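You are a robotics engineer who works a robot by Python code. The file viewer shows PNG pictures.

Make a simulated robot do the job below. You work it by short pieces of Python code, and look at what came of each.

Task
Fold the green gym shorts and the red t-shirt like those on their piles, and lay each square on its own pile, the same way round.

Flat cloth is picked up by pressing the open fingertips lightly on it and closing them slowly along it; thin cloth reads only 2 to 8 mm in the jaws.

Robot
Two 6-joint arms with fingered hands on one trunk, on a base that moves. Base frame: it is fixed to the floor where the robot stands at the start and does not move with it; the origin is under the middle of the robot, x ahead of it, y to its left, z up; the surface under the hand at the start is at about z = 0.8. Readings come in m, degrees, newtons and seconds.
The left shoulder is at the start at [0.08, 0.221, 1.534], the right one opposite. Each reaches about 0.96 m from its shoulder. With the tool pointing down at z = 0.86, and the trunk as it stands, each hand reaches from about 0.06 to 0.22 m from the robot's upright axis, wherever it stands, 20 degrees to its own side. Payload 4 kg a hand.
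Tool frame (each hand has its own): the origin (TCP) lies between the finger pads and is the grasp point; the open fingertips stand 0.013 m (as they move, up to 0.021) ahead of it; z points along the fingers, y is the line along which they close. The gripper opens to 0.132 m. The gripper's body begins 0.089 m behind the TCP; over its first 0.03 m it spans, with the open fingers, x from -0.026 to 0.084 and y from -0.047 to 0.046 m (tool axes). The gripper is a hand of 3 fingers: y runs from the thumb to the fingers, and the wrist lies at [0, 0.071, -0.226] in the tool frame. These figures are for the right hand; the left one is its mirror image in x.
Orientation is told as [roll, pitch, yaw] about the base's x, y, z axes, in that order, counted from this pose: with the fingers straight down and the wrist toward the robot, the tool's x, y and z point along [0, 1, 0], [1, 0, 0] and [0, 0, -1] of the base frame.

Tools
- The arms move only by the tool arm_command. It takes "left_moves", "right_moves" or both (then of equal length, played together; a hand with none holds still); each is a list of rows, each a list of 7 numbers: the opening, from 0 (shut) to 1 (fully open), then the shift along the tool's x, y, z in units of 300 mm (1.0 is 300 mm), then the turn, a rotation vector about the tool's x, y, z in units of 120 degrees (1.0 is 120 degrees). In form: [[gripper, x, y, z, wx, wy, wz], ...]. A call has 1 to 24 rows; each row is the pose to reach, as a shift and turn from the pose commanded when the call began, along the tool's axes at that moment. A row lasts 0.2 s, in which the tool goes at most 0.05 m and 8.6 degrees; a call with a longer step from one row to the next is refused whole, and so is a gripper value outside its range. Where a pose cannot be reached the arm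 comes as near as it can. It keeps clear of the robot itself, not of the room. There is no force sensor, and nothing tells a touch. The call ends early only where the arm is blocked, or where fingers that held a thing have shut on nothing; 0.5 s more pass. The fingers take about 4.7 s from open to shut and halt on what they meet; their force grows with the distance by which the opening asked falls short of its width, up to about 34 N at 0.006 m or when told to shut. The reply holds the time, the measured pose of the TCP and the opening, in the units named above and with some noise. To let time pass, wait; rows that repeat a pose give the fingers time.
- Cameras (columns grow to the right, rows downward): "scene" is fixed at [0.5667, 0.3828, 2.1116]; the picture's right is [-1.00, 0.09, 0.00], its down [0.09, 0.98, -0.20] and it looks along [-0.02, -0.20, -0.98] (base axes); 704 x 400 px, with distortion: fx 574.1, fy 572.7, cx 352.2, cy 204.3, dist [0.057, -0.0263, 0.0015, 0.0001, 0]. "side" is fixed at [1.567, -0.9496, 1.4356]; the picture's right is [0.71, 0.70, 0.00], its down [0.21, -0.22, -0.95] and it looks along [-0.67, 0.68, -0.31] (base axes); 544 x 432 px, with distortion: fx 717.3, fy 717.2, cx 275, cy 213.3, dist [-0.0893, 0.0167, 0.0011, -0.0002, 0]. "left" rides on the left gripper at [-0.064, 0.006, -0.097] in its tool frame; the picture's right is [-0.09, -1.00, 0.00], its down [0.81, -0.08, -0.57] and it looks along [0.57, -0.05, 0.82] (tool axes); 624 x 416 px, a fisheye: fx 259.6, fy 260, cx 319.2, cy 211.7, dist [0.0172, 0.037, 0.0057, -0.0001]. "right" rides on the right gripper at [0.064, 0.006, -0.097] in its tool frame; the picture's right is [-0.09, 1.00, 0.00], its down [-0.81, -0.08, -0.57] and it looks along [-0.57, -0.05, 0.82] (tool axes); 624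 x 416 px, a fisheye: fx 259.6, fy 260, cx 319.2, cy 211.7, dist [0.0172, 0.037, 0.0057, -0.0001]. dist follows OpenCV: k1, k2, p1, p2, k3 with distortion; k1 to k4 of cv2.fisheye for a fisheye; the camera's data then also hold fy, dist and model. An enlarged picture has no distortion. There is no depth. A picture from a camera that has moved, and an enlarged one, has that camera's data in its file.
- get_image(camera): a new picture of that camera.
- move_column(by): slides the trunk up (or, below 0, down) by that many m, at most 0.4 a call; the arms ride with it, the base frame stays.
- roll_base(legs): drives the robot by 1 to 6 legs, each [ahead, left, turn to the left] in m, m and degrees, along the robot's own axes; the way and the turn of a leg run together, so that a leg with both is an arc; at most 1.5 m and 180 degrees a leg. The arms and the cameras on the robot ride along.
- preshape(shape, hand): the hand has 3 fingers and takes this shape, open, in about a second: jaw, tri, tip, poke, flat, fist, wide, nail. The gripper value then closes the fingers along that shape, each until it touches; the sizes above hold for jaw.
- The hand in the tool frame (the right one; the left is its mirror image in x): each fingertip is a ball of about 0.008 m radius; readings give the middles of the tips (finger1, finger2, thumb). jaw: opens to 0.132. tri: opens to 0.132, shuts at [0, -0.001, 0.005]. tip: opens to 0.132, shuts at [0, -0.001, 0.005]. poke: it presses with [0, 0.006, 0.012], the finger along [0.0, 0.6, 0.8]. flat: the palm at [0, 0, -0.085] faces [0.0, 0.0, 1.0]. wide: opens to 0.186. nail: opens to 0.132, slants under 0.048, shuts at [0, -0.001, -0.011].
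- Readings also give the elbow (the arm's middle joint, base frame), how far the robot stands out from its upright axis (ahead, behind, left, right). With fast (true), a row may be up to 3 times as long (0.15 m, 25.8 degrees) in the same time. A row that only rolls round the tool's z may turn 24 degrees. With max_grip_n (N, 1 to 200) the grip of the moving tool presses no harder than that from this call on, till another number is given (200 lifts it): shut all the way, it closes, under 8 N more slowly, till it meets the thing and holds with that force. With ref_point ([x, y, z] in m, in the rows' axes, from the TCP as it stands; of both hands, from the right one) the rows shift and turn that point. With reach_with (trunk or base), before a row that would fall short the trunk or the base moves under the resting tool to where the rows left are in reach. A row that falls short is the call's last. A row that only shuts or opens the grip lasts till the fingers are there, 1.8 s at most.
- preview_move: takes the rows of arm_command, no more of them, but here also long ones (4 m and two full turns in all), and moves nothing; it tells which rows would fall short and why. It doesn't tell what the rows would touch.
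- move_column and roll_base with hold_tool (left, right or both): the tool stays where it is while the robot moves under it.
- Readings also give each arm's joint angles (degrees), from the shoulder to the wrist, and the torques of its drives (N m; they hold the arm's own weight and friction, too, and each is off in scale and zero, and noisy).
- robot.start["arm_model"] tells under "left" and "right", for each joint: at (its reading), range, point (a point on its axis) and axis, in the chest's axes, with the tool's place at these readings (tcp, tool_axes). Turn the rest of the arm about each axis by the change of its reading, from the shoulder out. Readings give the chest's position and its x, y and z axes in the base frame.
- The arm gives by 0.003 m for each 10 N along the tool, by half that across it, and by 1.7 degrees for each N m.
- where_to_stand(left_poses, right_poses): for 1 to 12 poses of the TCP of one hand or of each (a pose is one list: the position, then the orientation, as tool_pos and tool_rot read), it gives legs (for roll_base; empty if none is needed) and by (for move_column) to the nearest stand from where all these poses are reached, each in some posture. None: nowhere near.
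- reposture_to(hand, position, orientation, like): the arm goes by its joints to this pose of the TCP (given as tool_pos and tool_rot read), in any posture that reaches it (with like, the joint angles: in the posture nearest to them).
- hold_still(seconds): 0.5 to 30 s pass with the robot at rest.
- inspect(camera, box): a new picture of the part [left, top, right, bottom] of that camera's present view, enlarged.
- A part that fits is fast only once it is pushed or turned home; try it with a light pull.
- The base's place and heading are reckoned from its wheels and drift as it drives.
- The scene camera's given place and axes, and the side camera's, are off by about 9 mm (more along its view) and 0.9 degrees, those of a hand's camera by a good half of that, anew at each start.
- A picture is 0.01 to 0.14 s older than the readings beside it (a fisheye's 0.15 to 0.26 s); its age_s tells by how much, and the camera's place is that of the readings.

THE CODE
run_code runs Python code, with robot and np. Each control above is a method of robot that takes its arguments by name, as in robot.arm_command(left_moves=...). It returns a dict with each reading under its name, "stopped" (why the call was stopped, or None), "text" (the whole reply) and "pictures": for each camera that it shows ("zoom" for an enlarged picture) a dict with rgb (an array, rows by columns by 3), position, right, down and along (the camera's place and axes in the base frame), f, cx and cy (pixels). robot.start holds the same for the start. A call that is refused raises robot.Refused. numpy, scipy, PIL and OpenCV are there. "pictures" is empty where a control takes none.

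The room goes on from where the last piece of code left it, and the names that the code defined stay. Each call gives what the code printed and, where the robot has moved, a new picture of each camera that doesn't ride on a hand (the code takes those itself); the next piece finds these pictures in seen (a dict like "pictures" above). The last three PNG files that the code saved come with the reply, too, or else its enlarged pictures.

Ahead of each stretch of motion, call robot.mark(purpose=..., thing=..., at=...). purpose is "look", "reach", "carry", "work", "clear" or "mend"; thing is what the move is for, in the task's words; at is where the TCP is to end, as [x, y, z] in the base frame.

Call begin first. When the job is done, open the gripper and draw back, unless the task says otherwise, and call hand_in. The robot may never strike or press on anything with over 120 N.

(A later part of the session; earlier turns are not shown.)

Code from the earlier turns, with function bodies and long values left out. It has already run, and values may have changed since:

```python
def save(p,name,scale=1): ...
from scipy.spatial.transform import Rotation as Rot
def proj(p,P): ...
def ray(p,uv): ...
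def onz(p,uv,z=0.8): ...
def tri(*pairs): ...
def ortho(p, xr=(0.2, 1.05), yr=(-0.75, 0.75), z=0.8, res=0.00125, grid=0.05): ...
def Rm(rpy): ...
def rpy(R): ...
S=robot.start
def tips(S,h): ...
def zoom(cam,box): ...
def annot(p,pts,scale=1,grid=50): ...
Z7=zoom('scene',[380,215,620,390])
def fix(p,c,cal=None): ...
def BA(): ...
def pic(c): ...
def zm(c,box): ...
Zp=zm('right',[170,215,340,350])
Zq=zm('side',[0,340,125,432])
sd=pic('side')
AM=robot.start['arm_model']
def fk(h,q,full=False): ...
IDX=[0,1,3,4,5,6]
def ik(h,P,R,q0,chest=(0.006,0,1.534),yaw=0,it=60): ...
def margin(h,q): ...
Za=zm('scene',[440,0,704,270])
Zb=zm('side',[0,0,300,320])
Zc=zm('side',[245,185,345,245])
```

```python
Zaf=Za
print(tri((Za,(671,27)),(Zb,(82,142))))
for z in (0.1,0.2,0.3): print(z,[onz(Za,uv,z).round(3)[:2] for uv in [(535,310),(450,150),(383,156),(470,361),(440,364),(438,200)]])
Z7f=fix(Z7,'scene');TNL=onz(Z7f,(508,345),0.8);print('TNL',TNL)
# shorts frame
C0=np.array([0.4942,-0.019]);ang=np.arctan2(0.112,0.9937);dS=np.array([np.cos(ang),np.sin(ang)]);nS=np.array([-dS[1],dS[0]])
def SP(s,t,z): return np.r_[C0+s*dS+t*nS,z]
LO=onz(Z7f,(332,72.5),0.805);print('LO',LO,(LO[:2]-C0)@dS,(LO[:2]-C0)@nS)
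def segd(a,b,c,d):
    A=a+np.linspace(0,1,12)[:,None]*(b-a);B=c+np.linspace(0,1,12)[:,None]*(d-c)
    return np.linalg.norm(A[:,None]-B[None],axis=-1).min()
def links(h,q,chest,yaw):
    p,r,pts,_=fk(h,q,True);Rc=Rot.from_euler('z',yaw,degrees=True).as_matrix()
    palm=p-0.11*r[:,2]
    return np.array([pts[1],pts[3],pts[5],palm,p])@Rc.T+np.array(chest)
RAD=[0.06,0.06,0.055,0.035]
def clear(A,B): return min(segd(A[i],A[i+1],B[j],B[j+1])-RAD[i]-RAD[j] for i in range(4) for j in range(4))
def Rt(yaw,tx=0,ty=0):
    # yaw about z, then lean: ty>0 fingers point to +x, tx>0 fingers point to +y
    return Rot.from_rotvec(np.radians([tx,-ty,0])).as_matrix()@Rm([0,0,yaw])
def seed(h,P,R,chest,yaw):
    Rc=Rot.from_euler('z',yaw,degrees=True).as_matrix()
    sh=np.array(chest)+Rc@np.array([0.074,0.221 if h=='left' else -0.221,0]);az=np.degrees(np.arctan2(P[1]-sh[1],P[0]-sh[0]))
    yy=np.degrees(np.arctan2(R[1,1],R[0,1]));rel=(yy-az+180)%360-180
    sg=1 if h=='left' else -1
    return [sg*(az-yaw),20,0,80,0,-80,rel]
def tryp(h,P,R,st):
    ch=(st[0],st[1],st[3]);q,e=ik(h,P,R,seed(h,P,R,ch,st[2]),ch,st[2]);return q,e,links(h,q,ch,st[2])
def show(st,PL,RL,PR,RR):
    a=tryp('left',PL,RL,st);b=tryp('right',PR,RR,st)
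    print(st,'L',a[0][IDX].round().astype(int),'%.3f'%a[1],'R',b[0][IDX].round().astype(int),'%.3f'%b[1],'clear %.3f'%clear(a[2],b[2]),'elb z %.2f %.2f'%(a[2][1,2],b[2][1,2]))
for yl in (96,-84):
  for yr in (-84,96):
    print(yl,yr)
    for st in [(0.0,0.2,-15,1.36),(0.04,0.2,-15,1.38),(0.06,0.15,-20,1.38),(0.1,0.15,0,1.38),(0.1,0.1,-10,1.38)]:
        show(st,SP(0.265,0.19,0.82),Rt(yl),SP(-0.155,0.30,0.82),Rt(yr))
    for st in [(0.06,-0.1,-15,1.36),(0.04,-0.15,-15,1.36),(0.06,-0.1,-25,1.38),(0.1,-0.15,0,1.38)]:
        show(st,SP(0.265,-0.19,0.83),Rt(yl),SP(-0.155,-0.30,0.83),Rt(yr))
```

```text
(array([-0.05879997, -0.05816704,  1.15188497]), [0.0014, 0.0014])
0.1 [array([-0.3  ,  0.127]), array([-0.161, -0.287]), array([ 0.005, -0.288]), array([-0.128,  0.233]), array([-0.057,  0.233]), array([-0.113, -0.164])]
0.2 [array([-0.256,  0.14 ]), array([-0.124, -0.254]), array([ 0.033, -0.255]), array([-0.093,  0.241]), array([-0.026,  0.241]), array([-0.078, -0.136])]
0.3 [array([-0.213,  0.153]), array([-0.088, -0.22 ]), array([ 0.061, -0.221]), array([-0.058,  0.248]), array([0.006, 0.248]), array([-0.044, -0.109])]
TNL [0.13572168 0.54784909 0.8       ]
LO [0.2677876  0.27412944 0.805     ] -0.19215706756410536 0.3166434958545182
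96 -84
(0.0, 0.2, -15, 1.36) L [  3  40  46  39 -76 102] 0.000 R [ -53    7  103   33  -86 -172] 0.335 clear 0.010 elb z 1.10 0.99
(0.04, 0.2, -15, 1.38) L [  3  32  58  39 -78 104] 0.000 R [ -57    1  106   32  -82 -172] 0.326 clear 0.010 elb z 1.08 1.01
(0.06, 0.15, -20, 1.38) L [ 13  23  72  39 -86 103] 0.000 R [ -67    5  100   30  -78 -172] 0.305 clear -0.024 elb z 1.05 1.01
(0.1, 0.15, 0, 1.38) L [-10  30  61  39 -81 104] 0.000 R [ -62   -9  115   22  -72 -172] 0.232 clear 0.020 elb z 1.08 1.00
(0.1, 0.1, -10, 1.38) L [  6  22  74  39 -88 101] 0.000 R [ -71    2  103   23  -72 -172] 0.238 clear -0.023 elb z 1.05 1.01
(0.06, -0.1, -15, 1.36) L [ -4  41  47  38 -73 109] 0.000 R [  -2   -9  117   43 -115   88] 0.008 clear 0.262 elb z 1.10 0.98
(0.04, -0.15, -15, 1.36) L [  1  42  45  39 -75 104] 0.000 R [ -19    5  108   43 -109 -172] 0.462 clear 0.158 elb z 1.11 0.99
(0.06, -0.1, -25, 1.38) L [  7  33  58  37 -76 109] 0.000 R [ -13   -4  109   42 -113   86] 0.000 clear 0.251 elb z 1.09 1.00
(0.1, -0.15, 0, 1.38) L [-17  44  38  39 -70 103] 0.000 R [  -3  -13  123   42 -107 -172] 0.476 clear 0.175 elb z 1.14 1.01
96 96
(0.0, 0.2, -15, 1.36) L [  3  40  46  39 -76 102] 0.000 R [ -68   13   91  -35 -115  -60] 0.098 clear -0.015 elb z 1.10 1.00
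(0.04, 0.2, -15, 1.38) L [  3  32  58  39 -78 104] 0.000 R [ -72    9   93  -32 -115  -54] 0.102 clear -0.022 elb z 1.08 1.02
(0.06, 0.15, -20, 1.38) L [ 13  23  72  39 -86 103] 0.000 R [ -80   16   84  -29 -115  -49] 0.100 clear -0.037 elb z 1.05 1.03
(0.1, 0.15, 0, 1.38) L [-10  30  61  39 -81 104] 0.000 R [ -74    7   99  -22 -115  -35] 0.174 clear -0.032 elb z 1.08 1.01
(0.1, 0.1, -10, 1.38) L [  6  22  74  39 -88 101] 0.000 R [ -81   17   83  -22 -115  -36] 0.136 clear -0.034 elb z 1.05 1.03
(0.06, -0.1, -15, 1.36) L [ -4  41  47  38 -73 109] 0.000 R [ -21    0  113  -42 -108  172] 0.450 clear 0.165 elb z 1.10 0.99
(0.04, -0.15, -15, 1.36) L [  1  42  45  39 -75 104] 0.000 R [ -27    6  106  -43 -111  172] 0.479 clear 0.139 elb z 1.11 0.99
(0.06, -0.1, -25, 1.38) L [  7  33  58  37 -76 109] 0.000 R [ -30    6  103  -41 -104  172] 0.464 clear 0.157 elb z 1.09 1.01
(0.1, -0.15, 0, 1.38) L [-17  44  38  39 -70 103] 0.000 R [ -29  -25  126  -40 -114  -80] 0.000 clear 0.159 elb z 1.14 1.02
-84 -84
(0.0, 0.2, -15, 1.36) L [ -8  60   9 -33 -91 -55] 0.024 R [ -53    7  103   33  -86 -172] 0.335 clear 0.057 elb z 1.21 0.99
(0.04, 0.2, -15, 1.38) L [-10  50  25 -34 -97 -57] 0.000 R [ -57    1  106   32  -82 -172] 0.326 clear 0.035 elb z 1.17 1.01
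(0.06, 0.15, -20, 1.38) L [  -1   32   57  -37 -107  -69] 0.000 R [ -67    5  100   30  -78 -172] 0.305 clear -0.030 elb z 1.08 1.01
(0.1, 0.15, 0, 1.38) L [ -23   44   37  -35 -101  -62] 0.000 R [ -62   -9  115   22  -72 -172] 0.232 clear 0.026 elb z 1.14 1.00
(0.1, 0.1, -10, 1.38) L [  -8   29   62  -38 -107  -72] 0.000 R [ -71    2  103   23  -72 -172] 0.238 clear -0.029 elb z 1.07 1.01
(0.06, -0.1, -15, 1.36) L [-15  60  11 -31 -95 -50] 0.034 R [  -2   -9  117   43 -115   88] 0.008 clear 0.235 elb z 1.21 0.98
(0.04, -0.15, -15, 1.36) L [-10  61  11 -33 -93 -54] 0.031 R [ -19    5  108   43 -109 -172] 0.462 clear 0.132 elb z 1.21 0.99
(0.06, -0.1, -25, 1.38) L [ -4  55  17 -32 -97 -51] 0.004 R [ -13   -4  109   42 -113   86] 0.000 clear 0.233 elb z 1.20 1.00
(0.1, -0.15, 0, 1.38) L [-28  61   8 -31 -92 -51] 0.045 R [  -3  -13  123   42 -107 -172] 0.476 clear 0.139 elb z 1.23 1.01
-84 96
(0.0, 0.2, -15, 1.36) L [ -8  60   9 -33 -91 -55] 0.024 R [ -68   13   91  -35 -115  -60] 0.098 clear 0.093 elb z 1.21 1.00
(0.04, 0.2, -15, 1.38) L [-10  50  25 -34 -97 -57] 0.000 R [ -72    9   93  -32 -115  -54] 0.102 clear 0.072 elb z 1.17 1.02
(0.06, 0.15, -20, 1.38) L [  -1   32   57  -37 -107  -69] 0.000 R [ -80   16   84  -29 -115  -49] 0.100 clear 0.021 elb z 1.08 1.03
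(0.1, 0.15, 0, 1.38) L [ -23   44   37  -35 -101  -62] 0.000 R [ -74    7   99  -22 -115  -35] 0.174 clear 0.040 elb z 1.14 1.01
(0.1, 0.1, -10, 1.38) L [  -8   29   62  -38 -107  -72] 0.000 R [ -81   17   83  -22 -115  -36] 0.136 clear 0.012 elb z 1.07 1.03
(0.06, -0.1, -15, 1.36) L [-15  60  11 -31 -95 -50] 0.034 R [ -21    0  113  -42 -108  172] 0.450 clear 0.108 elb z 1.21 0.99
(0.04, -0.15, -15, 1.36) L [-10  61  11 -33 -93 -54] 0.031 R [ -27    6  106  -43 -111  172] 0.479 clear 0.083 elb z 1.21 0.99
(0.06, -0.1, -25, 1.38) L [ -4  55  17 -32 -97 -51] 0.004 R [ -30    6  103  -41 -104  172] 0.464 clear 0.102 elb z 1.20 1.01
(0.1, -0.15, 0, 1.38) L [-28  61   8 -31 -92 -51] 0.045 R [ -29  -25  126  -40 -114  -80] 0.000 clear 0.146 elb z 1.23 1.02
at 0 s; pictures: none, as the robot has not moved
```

```python
def rotm(a,t):
    x,y,z=a;c=np.cos(t);s=np.sin(t);C=1-c
    return np.array([[c+x*x*C,x*y*C-z*s,x*z*C+y*s],[y*x*C+z*s,c+y*y*C,y*z*C-x*s],[z*x*C-y*s,z*y*C+x*s,c+z*z*C]])
AMn={h:dict(a=np.array([np.array(a)/max(np.linalg.norm(a),1e-9) for a in m['axis']]),p=np.array(m['point']),at=np.array(m['at']),tcp=np.array(m['tcp']),T=np.array(m['tool_axes']).T) for h,m in AM.items()}
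def fk(h,q,full=False):
    m=AMn[h];R=np.eye(3);t=np.zeros(3);pts=[];axs=[]
    for i in range(7):
        a=m['a'][i];p=m['p'][i];pts.append(R@p+t);axs.append(R@a)
        if i==2: continue
        Ri=rotm(a,np.radians(q[i]-m['at'][i]));t=t+R@(p-Ri@p);R=R@Ri
    P=R@m['tcp']+t;Rt_=R@m['T']
    return (P,Rt_,np.array(pts),np.array(axs)) if full else (P,Rt_)
def seed(h,P,R,chest,yaw):
    Rc=Rot.from_euler('z',yaw,degrees=True).as_matrix()
    sh=np.array(chest)+Rc@np.array([0.074,0.221 if h=='left' else -0.221,0]);az=np.degrees(np.arctan2(P[1]-sh[1],P[0]-sh[0]))
    yy=np.degrees(np.arctan2(R[1,1],R[0,1]));rel=(yy-az+180)%360-180
    sg=1 if h=='left' else -1
    return [sg*(az-yaw),20,0,80,0,-80,sg*rel*0.9]
for yl in (96,-84):
  for yr in (-84,):
    print(yl,yr)
    for st in [(0.0,0.2,-15,1.36),(0.04,0.2,-10,1.38),(0.04,0.2,0,1.38),(0.08,0.2,0,1.38),(0.1,0.15,0,1.38),(0.1,0.1,0,1.38)]:
        show(st,SP(0.265,0.19,0.82),Rt(yl),SP(-0.155,0.30,0.82),Rt(yr))
    for st in [(0.06,-0.1,-15,1.38),(0.04,-0.15,-15,1.38),(0.06,-0.1,-25,1.38),(0.08,-0.15,0,1.38),(0.08,-0.2,0,1.38),(0.08,-0.25,0,1.38)]:
        show(st,SP(0.265,-0.19,0.83),Rt(yl),SP(-0.155,-0.30,0.83),Rt(yr))
```

```text
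96 -84
(0.0, 0.2, -15, 1.36) L [  3  40  46  39 -76 102] 0.000 R [-52  -1 107  34 -84 124] 0.000 clear 0.058 elb z 1.10 0.99
(0.04, 0.2, -10, 1.38) L [ -3  36  50  39 -75 103] 0.000 R [-53  -8 111  32 -78 128] 0.000 clear 0.066 elb z 1.10 1.00
(0.04, 0.2, 0, 1.38) L [-14  50  25  41 -66  96] 0.000 R [-47 -14 116  30 -76 131] 0.000 clear 0.103 elb z 1.17 1.01
(0.08, 0.2, 0, 1.38) L [-15  37  50  39 -74 104] 0.000 R [-53 -18 120  27 -72 136] 0.000 clear 0.075 elb z 1.10 1.01
(0.1, 0.15, 0, 1.38) L [-10  30  61  39 -81 104] 0.000 R [-62 -13 115  23 -70 145] 0.000 clear 0.042 elb z 1.08 1.01
(0.1, 0.1, 0, 1.38) L [ -5  29  63  39 -85 100] 0.000 R [-66  -6 109  20 -69 149] 0.000 clear 0.014 elb z 1.07 1.00
(0.06, -0.1, -15, 1.38) L [ -4  42  42  38 -69 106] 0.000 R [  -2  -10  115   42 -114   85] 0.000 clear 0.272 elb z 1.13 1.00
(0.04, -0.15, -15, 1.38) L [  1  44  39  39 -72 101] 0.000 R [ -11   -8  113   42 -108   92] 0.000 clear 0.254 elb z 1.14 1.00
(0.06, -0.1, -25, 1.38) L [  7  33  58  37 -76 109] 0.000 R [ -13   -4  109   42 -113   86] 0.000 clear 0.251 elb z 1.09 1.00
(0.08, -0.15, 0, 1.38) L [-16  54  18  42 -63  95] 0.000 R [   9  -23  125   41 -109   87] 0.000 clear 0.286 elb z 1.19 1.02
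(0.08, -0.2, 0, 1.38) L [-12  47  33  40 -71  97] 0.000 R [  -4  -24  126   41 -100   96] 0.000 clear 0.252 elb z 1.15 1.02
(0.08, -0.25, 0, 1.38) L [ -7  44  39  40 -76  95] 0.000 R [-16 -22 125  39 -93 106] 0.000 clear 0.223 elb z 1.14 1.02
-84 -84
(0.0, 0.2, -15, 1.36) L [ -8  61   7 -33 -90 -54] 0.023 R [-52  -1 107  34 -84 124] 0.000 clear 0.104 elb z 1.21 0.99
(0.04, 0.2, -10, 1.38) L [-15  62   2 -33 -87 -50] 0.015 R [-53  -8 111  32 -78 128] 0.000 clear 0.132 elb z 1.24 1.00
(0.04, 0.2, 0, 1.38) L [-25  61   6 -32 -89 -52] 0.051 R [-47 -14 116  30 -76 131] 0.000 clear 0.115 elb z 1.23 1.01
(0.08, 0.2, 0, 1.38) L [-26  62   3 -32 -88 -50] 0.019 R [-53 -18 120  27 -72 136] 0.000 clear 0.135 elb z 1.24 1.01
(0.1, 0.15, 0, 1.38) L [ -23   44   37  -35 -101  -62] 0.000 R [-62 -13 115  23 -70 145] 0.000 clear 0.048 elb z 1.14 1.01
(0.1, 0.1, 0, 1.38) L [ -19   38   47  -37 -102  -68] 0.000 R [-66  -6 109  20 -69 149] 0.000 clear 0.015 elb z 1.11 1.00
(0.06, -0.1, -15, 1.38) L [-15  60   9 -30 -94 -49] 0.044 R [  -2  -10  115   42 -114   85] 0.000 clear 0.239 elb z 1.23 1.00
(0.04, -0.15, -15, 1.38) L [-10  60   9 -32 -91 -53] 0.039 R [ -11   -8  113   42 -108   92] 0.000 clear 0.223 elb z 1.23 1.00
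(0.06, -0.1, -25, 1.38) L [ -4  55  17 -32 -97 -51] 0.004 R [ -13   -4  109   42 -113   86] 0.000 clear 0.233 elb z 1.20 1.00
(0.08, -0.15, 0, 1.38) L [-27  62   6 -31 -91 -51] 0.059 R [   9  -23  125   41 -109   87] 0.000 clear 0.229 elb z 1.24 1.02
(0.08, -0.2, 0, 1.38) L [-23  61   7 -33 -90 -54] 0.042 R [  -4  -24  126   41 -100   96] 0.000 clear 0.215 elb z 1.23 1.02
(0.08, -0.25, 0, 1.38) L [-19  60   9 -35 -88 -57] 0.027 R [-16 -22 125  39 -93 106] 0.000 clear 0.200 elb z 1.23 1.02
at 0 s; pictures: none, as the robot has not moved
```

```python
from scipy.spatial.transform import Slerp
from scipy.interpolate import PchipInterpolator, CubicSpline
HS=['left','right']
ST=dict(robot.start);CMD={};GR={'left':1.0,'right':1.0}
def meas(h): return np.array(ST[h+'_tool_pos'],float),Rm(ST[h+'_tool_rot'])
def sync(hs=HS):
    for h in hs: CMD[h]=meas(h)
sync()
def upd(r):
    global ST
    ST={**ST,**{k:v for k,v in r.items() if k!='pictures'}}
    if r.get('stopped'): print('STOPPED:',r['stopped'])
def stand(): 
    c=ST['chest position'];return (c[0],c[1],ST['robot x, y, heading'][2],c[2])
def rep(full=True):
    for h in HS:
        p,R=meas(h);print(h,p.round(4),ST[h+'_tool_rot'],'open',ST[h+'_opening'],'err mm',((p-CMD[h][0])*1000).round(1),'%.1fdeg'%np.degrees(Rot.from_matrix(R@CMD[h][1].T).magnitude()),'q',np.array(ST[h+'_joint angles'])[IDX].round().astype(int))
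    print('t',ST['time'],'base',ST['robot x, y, heading'],'chest',ST['chest position'])
def mkrows(h,path):
    p0,R0_=CMD[h]
    return [[float(np.clip(g,0,1))]+(R0_.T@(p-p0)/0.3).tolist()+(np.degrees(Rot.from_matrix(R0_.T@R).as_rotvec())/120).tolist() for p,R,g in path]
def play(paths,**kw):
    n=len(next(iter(paths.values())));k=int(np.ceil(n/24));cuts=np.linspace(0,n,k+1).round().astype(int)
    for a,b in zip(cuts[:-1],cuts[1:]):
        r=robot.arm_command(**{h+'_moves':mkrows(h,p[a:b]) for h,p in paths.items()},**kw);upd(r)
        for h,p in paths.items(): CMD[h]=(p[b-1][0].copy(),p[b-1][1].copy());GR[h]=p[b-1][2]
        if r.get('stopped'): print(r['text'][:600]);return False
    return True
def timing(dense,v=0.04,w=7.5,gs=0.2/4.7,ease=True):
    # dense: hand -> list of (p,R,g); resample to rows
    n=len(next(iter(dense.values())));c=np.zeros(n-1)
    for h,d in dense.items():
        P=np.array([a[0] for a in d]);Rs=Rot.from_matrix(np.array([a[1] for a in d]));G=np.array([a[2] for a in d])
        c=np.maximum(c,np.linalg.norm(np.diff(P,axis=0),axis=1)/v);c=np.maximum(c,np.degrees((Rs[1:]*Rs[:-1].inv()).magnitude())/w)
        if gs: c=np.maximum(c,np.abs(np.diff(G))/gs)
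    s=np.r_[0,np.cumsum(c+1e-9)];T=s[-1]
    if ease and T>2:
        m=int(np.ceil(T+1.4));st=np.ones(m);st[0]=.5;st[-1]=.35;st[-2]=min(st[-2],.75)
    else: m=max(1,int(np.ceil(T)));st=np.ones(m)
    u=np.interp(np.cumsum(st)/st.sum()*T,s,np.arange(n));out={}
    for h,d in dense.items():
        P=np.array([a[0] for a in d]);sl=Slerp(np.arange(n),Rot.from_matrix(np.array([a[1] for a in d])));G=np.array([a[2] for a in d])
        out[h]=[(np.array([np.interp(x,np.arange(n),P[:,i]) for i in range(3)]),sl(min(x,n-1)).as_matrix(),float(np.interp(x,np.arange(n),G))) for x in u]
    return out
def way(h,wps,n=120,start=None,knots=None):
    # wps: list of (p,R or None,g or None), smooth through them
    p,R=CMD[h] if start is None else start[:2];g=GR[h] if start is None else start[2];L=[(p,R,g)]
    for a in wps:
        a=list(a)+[None]*(3-len(a));L.append((L[-1][0] if a[0] is None else np.array(a[0],float),L[-1][1] if a[1] is None else a[1],L[-1][2] if a[2] is None else a[2]))
    k=np.arange(len(L)) if knots is None else np.array(knots,float);u=np.linspace(0,k[-1],n)
    P=PchipInterpolator(k,np.array([a[0] for a in L]))(u);Rs=Slerp(k,Rot.from_matrix(np.array([a[1] for a in L])))(u).as_matrix();G=np.interp(u,k,[a[2] for a in L])
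    return list(zip(P,Rs,G))
def jway(h,P,R,g=None,n=120,lift=0.0,q0=None):
    # joint-space line to the pose, corrected to start and end exactly
    st=stand();ch=np.array([st[0],st[1],st[3]]);Rc=Rot.from_euler('z',st[2],degrees=True).as_matrix()
    qa,_=ik(h,*CMD[h],ST[h+'_joint angles'],ch,st[2]);qb,e=ik(h,P,R,seed(h,P,R,ch,st[2]) if q0 is None else q0,ch,st[2])
    if e>2e-3: print('IK short',h,e,qb)
    F=[fk(h,qa+(qb-qa)*u) for u in np.linspace(0,1,n)];F=[(Rc@p+ch,Rc@r) for p,r in F]
    d0,d1=CMD[h][0]-F[0][0],np.array(P)-F[-1][0];r0=Rot.from_matrix(CMD[h][1]@F[0][1].T).as_rotvec();r1=Rot.from_matrix(R@F[-1][1].T).as_rotvec()
    g=GR[h] if g is None else g
    return [(p+d0*(1-u)+d1*u+np.array([0,0,lift*np.sin(np.pi*u)]),Rot.from_rotvec(r0*(1-u)+r1*u).as_matrix()@r,GR[h]+(g-GR[h])*u) for (p,r),u in zip(F,np.linspace(0,1,n))]
def check(paths,st=None,verbose=False,fresh=False):
    st=stand() if st is None else st;ch=(st[0],st[1],st[3]);n=len(next(iter(paths.values())))
    q={h:np.array(ST[h+'_joint angles']) for h in HS};wc=9;we={h:0 for h in HS};wm={h:999 for h in HS};lo={h:9 for h in HS};jump={h:0 for h in HS};ez=9
    if fresh:
        for h in paths: q[h]=np.array(seed(h,paths[h][0][0],paths[h][0][1],ch,st[2]),float)
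    for i in range(n):
        Lk={}
        for h in HS:
            if h in paths:
                qq,e=ik(h,paths[h][i][0],paths[h][i][1],q[h],ch,st[2],it=40)
                if i or not fresh: jump[h]=max(jump[h],np.abs(qq-q[h]).max())
                q[h]=qq;we[h]=max(we[h],e);wm[h]=min(wm[h],margin(h,qq));lo[h]=min(lo[h],paths[h][i][0][2])
                if verbose: print(i,h,paths[h][i][0].round(3),qq[IDX].round().astype(int),'%.3f'%e)
            Lk[h]=links(h,q[h],ch,st[2]);ez=min(ez,Lk[h][1,2],Lk[h][2,2])
        wc=min(wc,clear(Lk['left'],Lk['right']))
    print('rows',n,'clear %.3f'%wc,'min elbow/wrist z %.3f'%ez,{h:'err %.4f margin %.0f jump %.0f minz %.3f'%(we[h],wm[h],jump[h],lo[h]) for h in paths})
def base(legs,**kw):
    r=robot.roll_base(legs=legs,**kw);upd(r);sync();return r
def goto(x,y,th,**kw):
    bx,by,bt=ST['robot x, y, heading'];a=np.radians(th-bt)
    # an arc whose chord is the wanted shift
    d=Rot.from_euler('z',-(bt+(th-bt)/2),degrees=True).apply([x-bx,y-by,0])*(1 if abs(a)<1e-6 else (a/2)/np.sin(a/2))
    return base([[float(d[0]),float(d[1]),float(th-bt)]],**kw)
def column(by,**kw):
    r=robot.move_column(by=float(by),**kw);upd(r);sync();return r
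def mark(purpose,thing,at): robot.mark(purpose=purpose,thing=thing,at=[float(a) for a in at])
W=lambda w:w/0.132
mark('reach','green gym shorts',SP(0.262,0.177,0.86))
goto(0.08,0.16,0);rep()
dz=0.145
pa=timing({'left':jway('left',SP(0.262,0.177,0.865+dz),Rt(96),W(0.04)),'right':jway('right',SP(-0.155,0.292,0.865+dz),Rt(-90),W(0.04))})
check(pa,verbose=True)
print(robot.preview_move(**{h+'_moves':mkrows(h,p[:24]) for h,p in pa.items()})['text'])
```

```text
left [0.8103 0.3818 1.0298] [0.0, -28.7, 0.0] open 0.132 err mm [0. 0. 0.] 0.0deg q [   0   36   61    0 -109    0]
right [ 0.7578 -0.0137  1.0276] [0.1, 0.2, -0.1] open 0.132 err mm [0. 0. 0.] 0.0deg q [  -4   60   14    3 -115    4]
t 2.4 base [0.0805, 0.1604, -0.4] chest [0.0871, 0.1611, 1.534]
0 left [0.812 0.378 1.03 ] [   0   37   60    1 -107    3] 0.000
0 right [ 7.600e-01 -1.000e-03  1.018e+00] [  -6   58   18    3 -114    9] 0.006
1 left [0.816 0.37  1.029] [  -1   37   60    3 -106   10] 0.000
1 right [0.762 0.024 1.002] [  -9   59   12    4 -105   17] 0.001
2 left [0.818 0.363 1.028] [  -1   36   60    6 -104   16] 0.000
2 right [0.758 0.05  0.988] [ -12   51   26    6 -107   25] 0.000
3 left [0.819 0.355 1.027] [  -2   36   60    8 -103   22] 0.000
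3 right [0.75  0.075 0.976] [ -16   46   35    7 -105   34] 0.000
4 left [0.819 0.346 1.026] [  -3   36   60   10 -101   29] 0.000
4 right [0.737 0.1   0.967] [ -19   41   42    8 -104   43] 0.000
5 left [0.817 0.338 1.025] [  -4   36   61   12 -100   35] 0.000
5 right [0.719 0.123 0.96 ] [ -22   36   49    9 -101   51] 0.000
6 left [0.815 0.328 1.023] [ -4  35  61  15 -98  42] 0.000
6 right [0.696 0.145 0.954] [-25  32  56  10 -99  60] 0.000
7 left [0.811 0.318 1.021] [ -5  35  61  17 -97  48] 0.000
7 right [0.67  0.166 0.95 ] [-29  27  63  11 -97  69] 0.000
8 left [0.806 0.308 1.019] [ -6  35  61  19 -95  54] 0.000
8 right [0.639 0.184 0.947] [-32  23  69  12 -95  77] 0.000
9 left [0.8   0.296 1.017] [ -7  34  62  21 -94  61] 0.000
9 right [0.606 0.2   0.947] [-35  18  76  13 -92  86] 0.000
10 left [0.794 0.284 1.015] [ -7  34  62  24 -92  67] 0.000
10 right [0.57  0.214 0.947] [-38  14  82  14 -90  95] 0.000
11 left [0.787 0.272 1.013] [ -8  34  62  26 -91  73] 0.000
11 right [0.533 0.226 0.95 ] [-42  10  88  15 -87 103] 0.000
12 left [0.779 0.259 1.011] [ -9  34  62  28 -89  79] 0.000
12 right [0.496 0.236 0.954] [-45   6  94  16 -85 111] 0.000
13 left [0.771 0.245 1.01 ] [ -9  33  62  30 -88  85] 0.000
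13 right [0.458 0.243 0.961] [-48   2 100  17 -83 119] 0.000
14 left [0.762 0.231 1.009] [-10  33  63  32 -87  91] 0.000
14 right [0.42  0.248 0.969] [-51  -2 106  18 -81 127] 0.000
15 left [0.753 0.217 1.009] [-11  33  63  34 -85  97] 0.000
15 right [0.383 0.252 0.98 ] [-53  -6 111  19 -79 134] 0.000
16 left [0.745 0.202 1.009] [-11  33  63  36 -84 102] 0.000
16 right [0.347 0.254 0.993] [-56 -10 117  19 -76 142] 0.000
17 left [0.738 0.191 1.01 ] [-12  33  63  37 -83 106] 0.000
17 right [0.32  0.254 1.004] [-58 -12 121  20 -75 147] 0.000
18 left [0.735 0.186 1.01 ] [-12  32  63  38 -83 108] 0.000
18 right [0.307 0.254 1.01 ] [-59 -14 122  20 -74 150] 0.000
rows 19 clear -0.004 min elbow/wrist z 1.157 {'left': 'err 0.0001 margin 8 jump 6 minz 1.009', 'right': 'err 0.0058 margin 1 jump 14 minz 0.947'}
every row is in reach
left fingertips at the last pose, as now bent (base frame): [[0.738, 0.261, 1.006], [0.714, 0.259, 1.006], [0.741, 0.112, 1.007]]
right fingertips at the last pose, as now bent (base frame): [[0.315, 0.18, 1.006], [0.291, 0.18, 1.006], [0.303, 0.329, 1.007]]
at 2 s; pictures: scene, side
```

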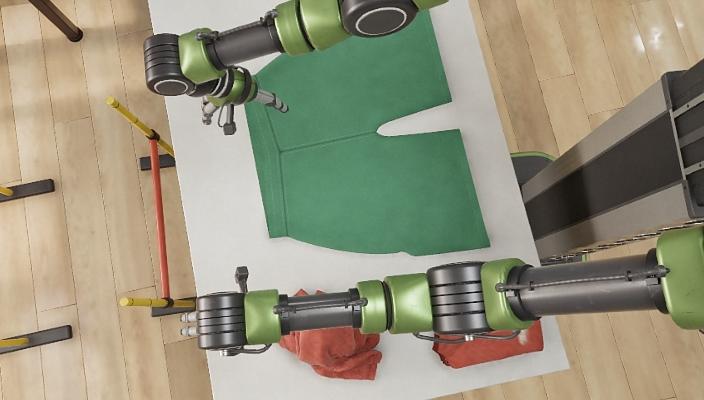

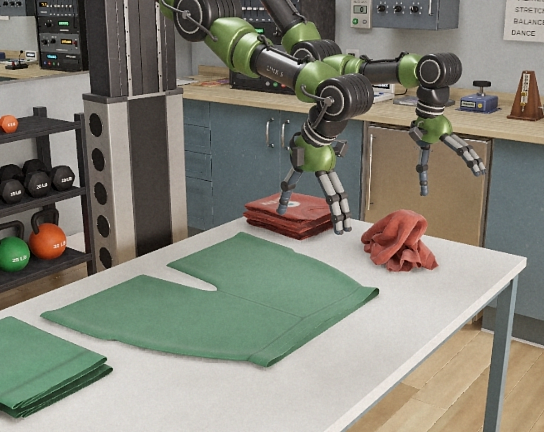

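```python
dl=jway('left',SP(0.262,0.177,0.865+dz),Rt(96),W(0.04))
dr=jway('right',SP(-0.155,0.292,0.865+dz),Rt(-90),W(0.04))
dr=[(p+np.sin(np.pi*u)*np.array([-0.015,-0.085,0.01]),R,g) for (p,R,g),u in zip(dr,np.linspace(0,1,len(dr)))]
pa=timing({'left':dl,'right':dr});check(pa)
pv=robot.preview_move(**{h+'_moves':mkrows(h,p[:24]) for h,p in pa.items()})['text'];print(pv)
if pv.startswith('every row'):
    if play(pa):
        rep();column(-dz);rep();print(ST['left_fingertips'],ST['right_fingertips'])
        PL,PR=pic('left'),pic('right')
        annot(PL,[SP(0.262,0.197,0.808),SP(0.2885,0.1966,0.808)]+list(tips(ST,'left')),2).save('a.png');annot(PR,[LO,SP(-0.155,0.312,0.805)]+list(tips(ST,'right')),2).save('b.png')
```

```text
rows 19 clear 0.037 min elbow/wrist z 1.158 {'left': 'err 0.0001 margin 8 jump 6 minz 1.009', 'right': 'err 0.0028 margin 2 jump 13 minz 0.956'}
right hand would fall short: row 2, 3, 4, 5, 6, 7, 8, 9, 10, 11, 12, 13, 14, 15, 16, 17, 18, 19 (row 2: joint 5 at its end (1 is at the shoulder); short by 0.018 m and 7.0 degrees; another posture of the arm reaches the last pose; with reach_with the robot looks for a place from which the rows are in reach)
left fingertips at the last pose, as now bent (base frame): [[0.738, 0.261, 1.006], [0.714, 0.259, 1.006], [0.741, 0.112, 1.007]]
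right fingertips at the last pose, as now bent (base frame): [[0.315, 0.18, 1.006], [0.291, 0.18, 1.006], [0.303, 0.329, 1.007]]
at 2 s; pictures: scene, side
```

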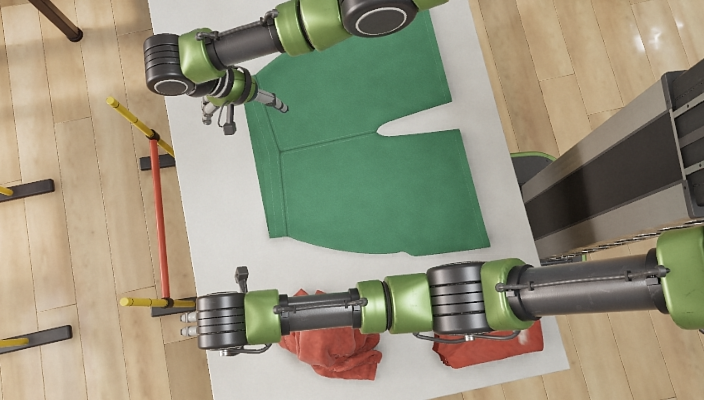

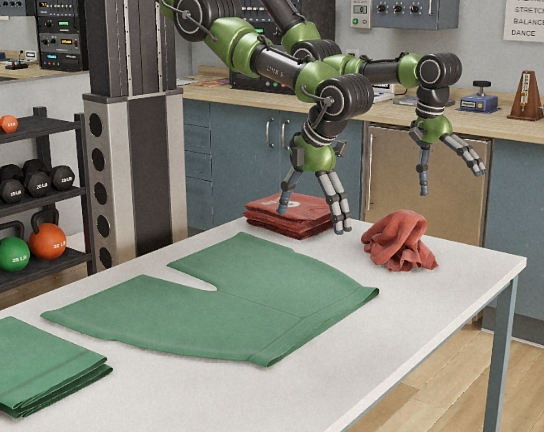

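```python
def jway(h,P,R,g=None,n=120,lift=0.0,q0=None,bump=None):
    st=stand();ch=np.array([st[0],st[1],st[3]]);Rc=Rot.from_euler('z',st[2],degrees=True).as_matrix()
    qa=np.array(ST[h+'_joint angles'],float);qb,e=ik(h,P,R,seed(h,P,R,ch,st[2]) if q0 is None else q0,ch,st[2])
    if e>2e-3: print('IK short',h,e,qb)
    b=np.zeros(7)
    if bump is not None: b[IDX]=bump
    F=[fk(h,qa+(qb-qa)*u+b*np.sin(np.pi*u)) for u in np.linspace(0,1,n)];F=[(Rc@p+ch,Rc@r) for p,r in F]
    d0,d1=CMD[h][0]-F[0][0],np.array(P)-F[-1][0];r0=Rot.from_matrix(CMD[h][1]@F[0][1].T).as_rotvec();r1=Rot.from_matrix(R@F[-1][1].T).as_rotvec()
    g=GR[h] if g is None else g
    return [(p+d0*(1-u)+d1*u+np.array([0,0,lift*np.sin(np.pi*u)]),Rot.from_rotvec(r0*(1-u)+r1*u).as_matrix()@r,GR[h]+(g-GR[h])*u) for (p,r),u in zip(F,np.linspace(0,1,n))]
def prev(pa):
    n=len(next(iter(pa.values())));ix=np.unique(np.linspace(0,n-1,min(n,24)).round().astype(int))
    t=robot.preview_move(**{h+'_moves':mkrows(h,[p[i] for i in ix]) for h,p in pa.items()})['text']
    ok=t.startswith('every row')
    if not ok: print(t)
    return ok
def go(dense,**kw):
    tk={k:kw.pop(k) for k in ('v','w','gs','ease') if k in kw}
    pa=timing(dense,**tk);check(pa)
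    return prev(pa) and play(pa,**kw)
dr=jway('right',SP(-0.155,0.292,0.865+dz),Rt(-90),W(0.04),bump=[10,0,7,0,4,0])
if go({'left':dl,'right':dr}):
    rep();column(-dz);rep();print(ST['left_fingertips'],ST['right_fingertips'])
    PL,PR=pic('left'),pic('right')
    annot(PL,[SP(0.262,0.197,0.808),SP(0.2885,0.1966,0.808)]+list(tips(ST,'left')),2).save('a.png');annot(PR,[LO,SP(-0.155,0.312,0.805)]+list(tips(ST,'right')),2).save('b.png')
```

```text
rows 22 clear 0.015 min elbow/wrist z 1.158 {'left': 'err 0.0001 margin 8 jump 7 minz 1.009', 'right': 'err 0.9742 margin 0 jump 203 minz 0.989'}
left [0.7336 0.1864 1.0106] [-0.2, 0.1, 95.9] open 0.0404 err mm [-1.1  0.2  0.6] 0.2deg q [-12  32  65  38 -83 108]
right [0.3031 0.2538 1.0112] [0.1, 0.0, -90.0] open 0.0396 err mm [-4.4 -0.   1.2] 0.1deg q [-60 -14 123  19 -74 151]
t 8.1 base [0.0805, 0.1603, -0.4] chest [0.0847, 0.1616, 1.534]
left [0.7337 0.1866 0.8665] [-0.1, 0.0, 95.9] open 0.0404 err mm [0. 0. 0.] 0.0deg q [-12  32  65  38 -83 108]
right [0.303  0.2537 0.8668] [0.2, 0.0, -89.9] open 0.0396 err mm [0. 0. 0.] 0.0deg q [-60 -14 124  19 -74 151]
t 10.3 base [0.0805, 0.1603, -0.4] chest [0.0848, 0.1616, 1.3889]
[[-0.012, 0.0279, 0.0044], [0.0115, 0.0277, 0.0049], [0.0001, -0.0294, 0.0046]] [[0.0127, 0.0283, 0.0048], [-0.0126, 0.029, 0.0051], [-0.0002, -0.0299, 0.0046]]
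at 10 s; pictures: scene, side, a.png, b.png
```

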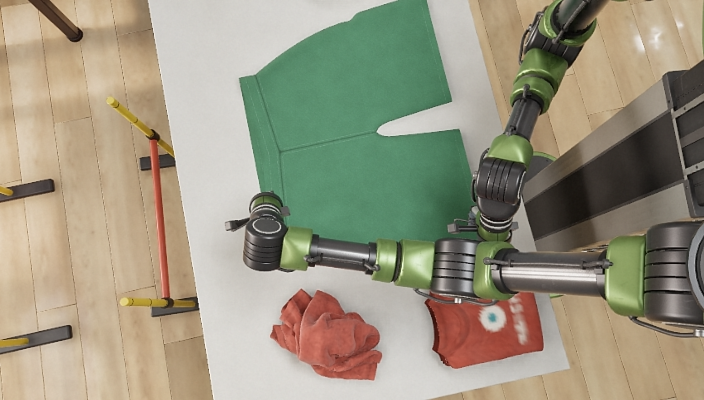

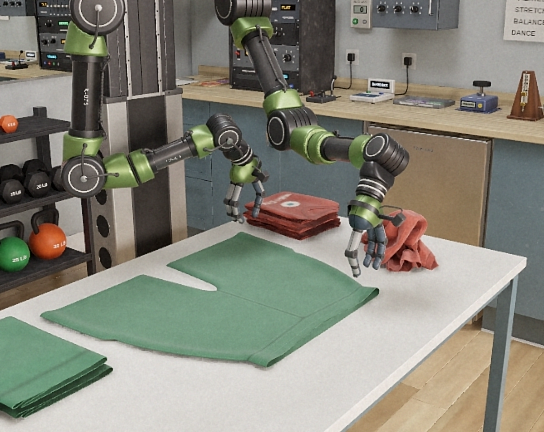

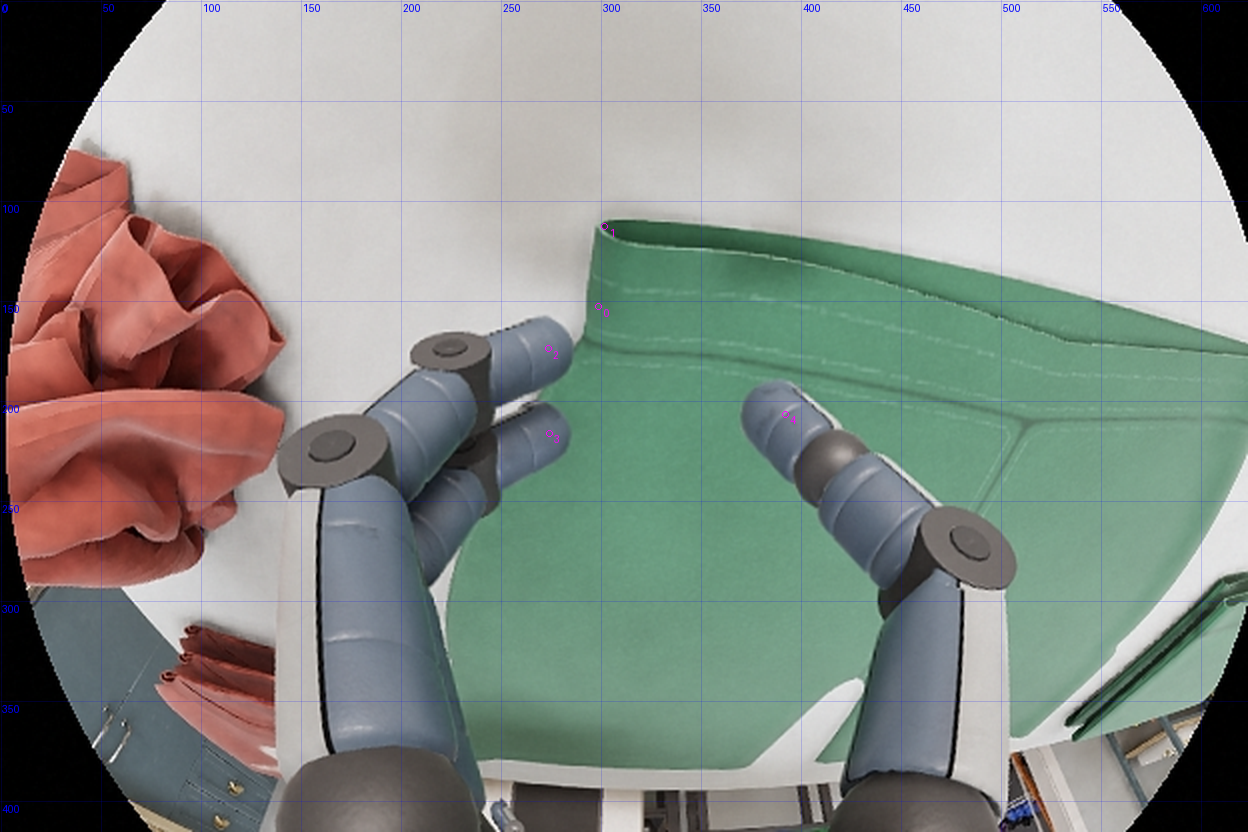

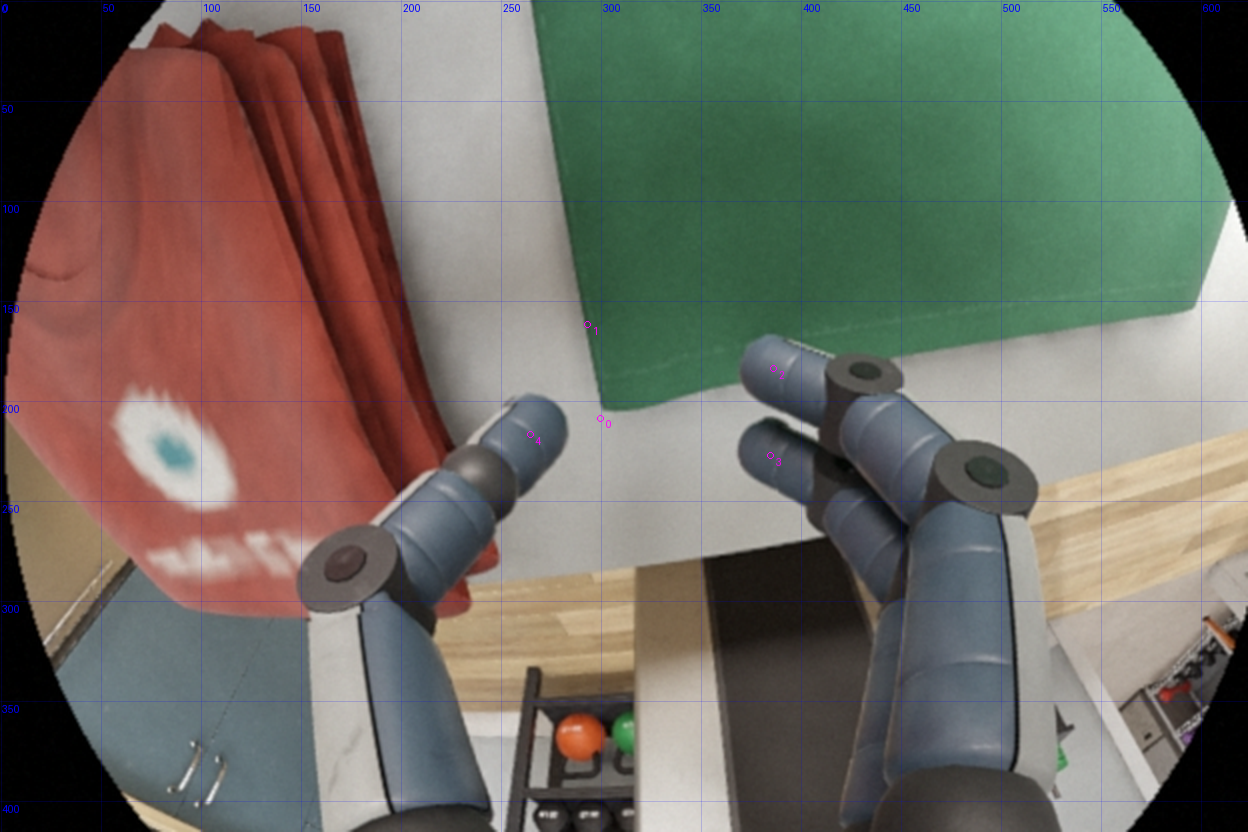

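```python
eL=onz(PL,(293.5,152),0.808);eR=onz(PR,(292,160),0.805);print(eL,eR,onz(PR,(301,203),0.805),onz(PL,(299,113),0.809))
def ydir(R): v=R[:,1].copy();v[2]=0;return v/np.linalg.norm(v)
RL_,RR_=Rt(96),Rt(-90)
gL=eL-0.023*ydir(RL_);gL[2]=0.813
gR=eR+0.023*ydir(RR_);gR[2]=0.813
print(gL,gR)
mark('reach','green gym shorts',gL)
tq0={h:np.array(ST[h+'_joint torques']) for h in HS}
go({'left':way('left',[(gL+[0,0,0.015],RL_),(gL,RL_)]),'right':way('right',[(gR+[0,0,0.015],RR_),(gR,RR_)])},v=0.015)
rep()
for h in HS: print(np.array(ST[h+'_joint torques'])-tq0[h],ST[h+'_fingertips'],tips(ST,h)[:,2]-0.008)
PL,PR=pic('left'),pic('right');annot(PL,None,2,0).save('a.png');annot(PR,None,2,0).save('b.png')
```

```text
[0.73243753 0.20962229 0.808     ] [0.306758  0.2744475 0.805    ] [0.27266816 0.27263449 0.805     ] [0.75876884 0.21042061 0.809     ]
[0.73484169 0.18674828 0.813     ] [0.306758  0.2514475 0.813    ]
rows 6 clear 0.043 min elbow/wrist z 1.016 {'left': 'err 0.0001 margin 33 jump 3 minz 0.813', 'right': 'err 0.0001 margin 23 jump 2 minz 0.813'}
left [0.7345 0.1854 0.8165] [-0.3, 0.4, 95.8] open 0.0404 err mm [-0.3 -1.3  3.5] 0.5deg q [-12  33  54  39 -76 102]
right [0.3066 0.251  0.8156] [0.1, -0.2, -90.0] open 0.0398 err mm [-0.2 -0.4  2.6] 0.2deg q [-59 -15 116  21 -66 146]
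t 11.9 base [0.0805, 0.1603, -0.4] chest [0.0826, 0.1611, 1.3897]
[ 0.73 -3.78 -0.05 -3.07 -0.8   0.24 -0.14] [[-0.012, 0.0279, 0.0044], [0.0115, 0.0277, 0.0049], [-0.0009, -0.0281, 0.004]] [0.80396822 0.80334659 0.80470104]
[ 0.2  -2.32 -0.18 -2.47  0.19 -0.39  0.18] [[0.0127, 0.0283, 0.0048], [-0.0126, 0.029, 0.0051], [-0.0002, -0.0299, 0.0046]] [0.80292099 0.80257928 0.80289532]
at 12 s; pictures: scene, side, a.png, b.png
```

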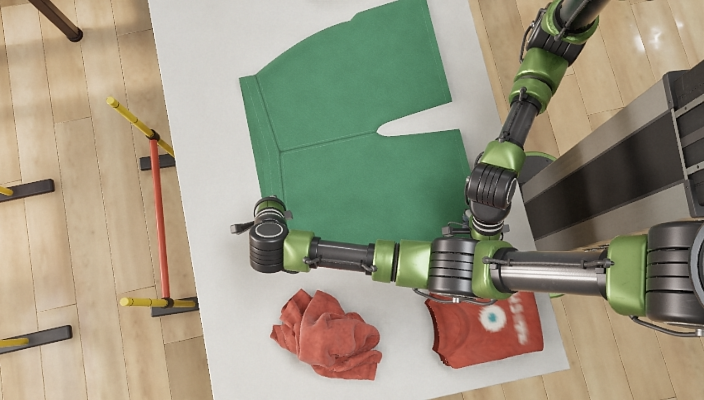

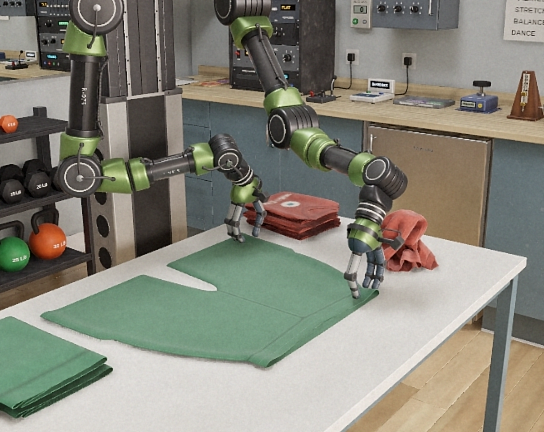

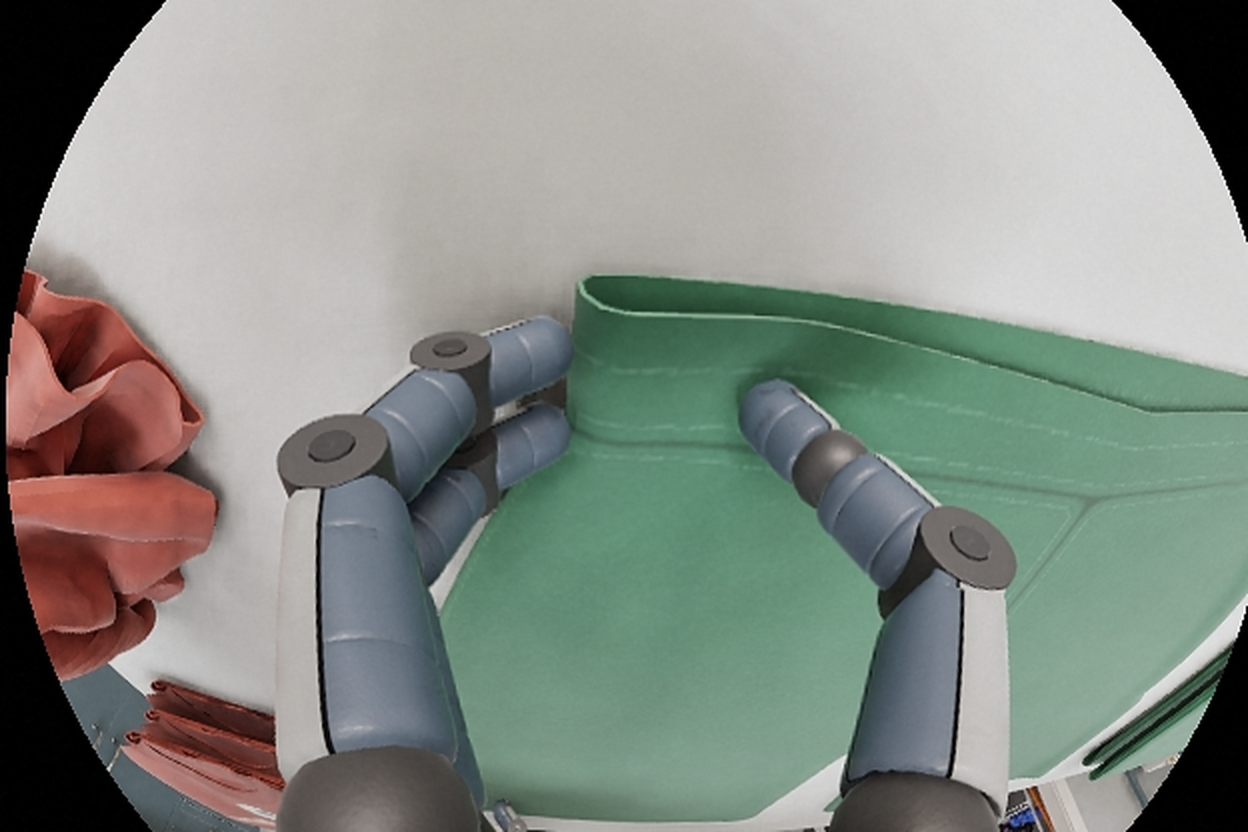

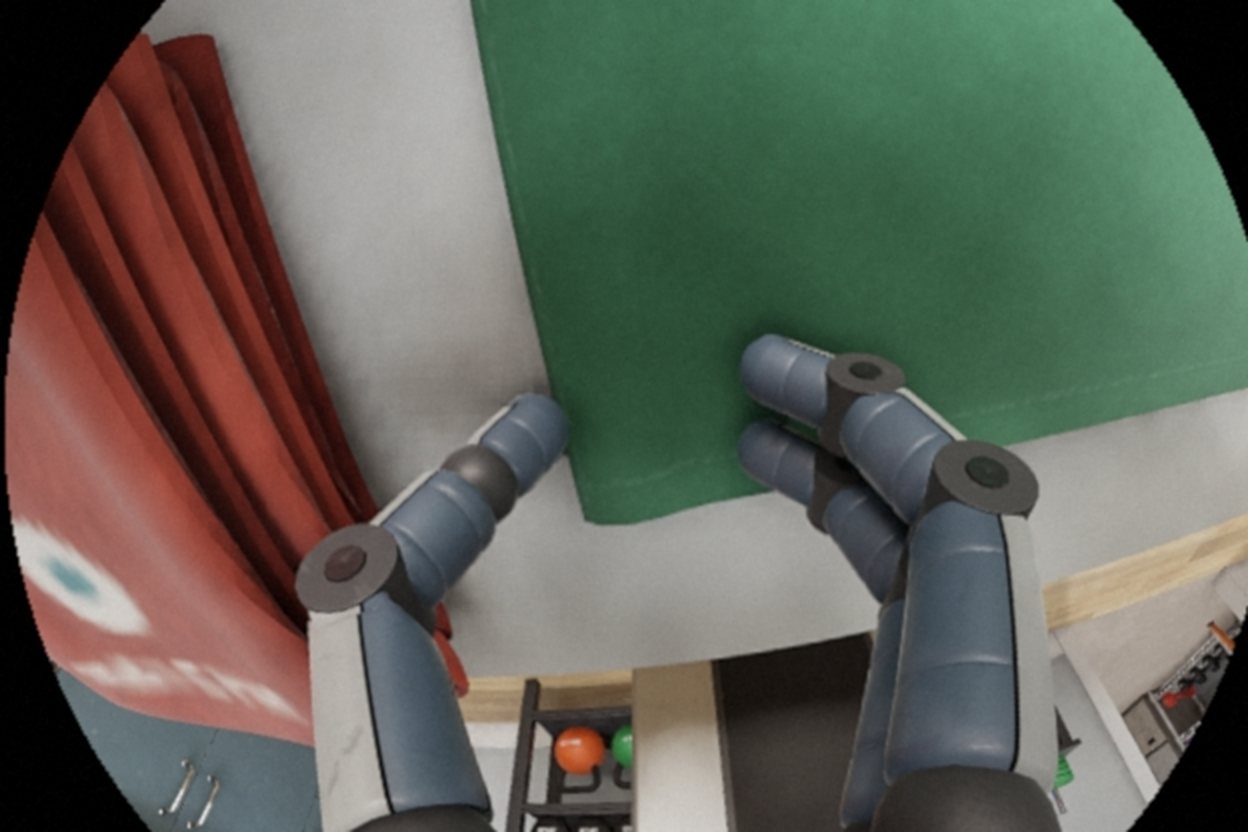

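```python
def pinch(shifts,n=None,dz=0.0,**kw):
    # shifts: hand -> total horizontal shift of the TCP while the fingers close
    n=n or int(np.ceil(max(GR[h] for h in shifts)*0.132/0.0052));pa={}
    for h,s in shifts.items():
        p,R=CMD[h];g=GR[h];L=[]
        for i in range(1,n+1):
            gi=g*(1-i/n);L.append((p+np.array(s)*i/n+[0,0,dz*i/n],R,gi if gi*0.132>0.0075 else 0.0))
        pa[h]=L+[L[-1]]*2
    return play(pa,**kw)
def hands(s=2,g=0):
    global PL,PR
    PL,PR=pic('left'),pic('right');a=annot(PL,None,s,g);b=annot(PR,None,s,g);a.save('a.png');b.save('b.png')
mark('work','green gym shorts',gL)
pinch({'left':-0.017*ydir(RL_),'right':0.017*ydir(RR_)})
rep();hands()
for h in HS: print(np.array(ST[h+'_joint torques'])-tq0[h],ST[h+'_fingertips'],tips(ST,h)[:,2]-0.008)
```

```text
left [0.736  0.17   0.8137] [0.2, -0.1, 96.2] open 0.0136 err mm [-0.6  0.2  0.7] 0.3deg q [-14  35  51  39 -74 103]
right [0.3066 0.2348 0.8135] [0.0, 0.0, -90.1] open 0.0136 err mm [-0.2  0.4  0.5] 0.1deg q [-57 -18 117  22 -66 144]
t 14.3 base [0.0805, 0.1603, -0.4] chest [0.0838, 0.1617, 1.3893]
[ 0.07 -0.19 -0.12 -0.97  0.05  0.36 -0.18] [[-0.0123, 0.0113, 0.0043], [0.0125, 0.0111, 0.0032], [0.0001, -0.0049, -0.001]] [0.80137682 0.80256303 0.80669179]
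[-0.03 -2.86 -0.16 -1.12  0.05 -0.82  0.15] [[0.012, 0.0076, 0.0022], [-0.0118, 0.009, 0.0036], [0.0002, -0.0041, -0.0014]] [0.8033 0.8019 0.8069]
at 14 s; pictures: scene, side, a.png, b.png
```

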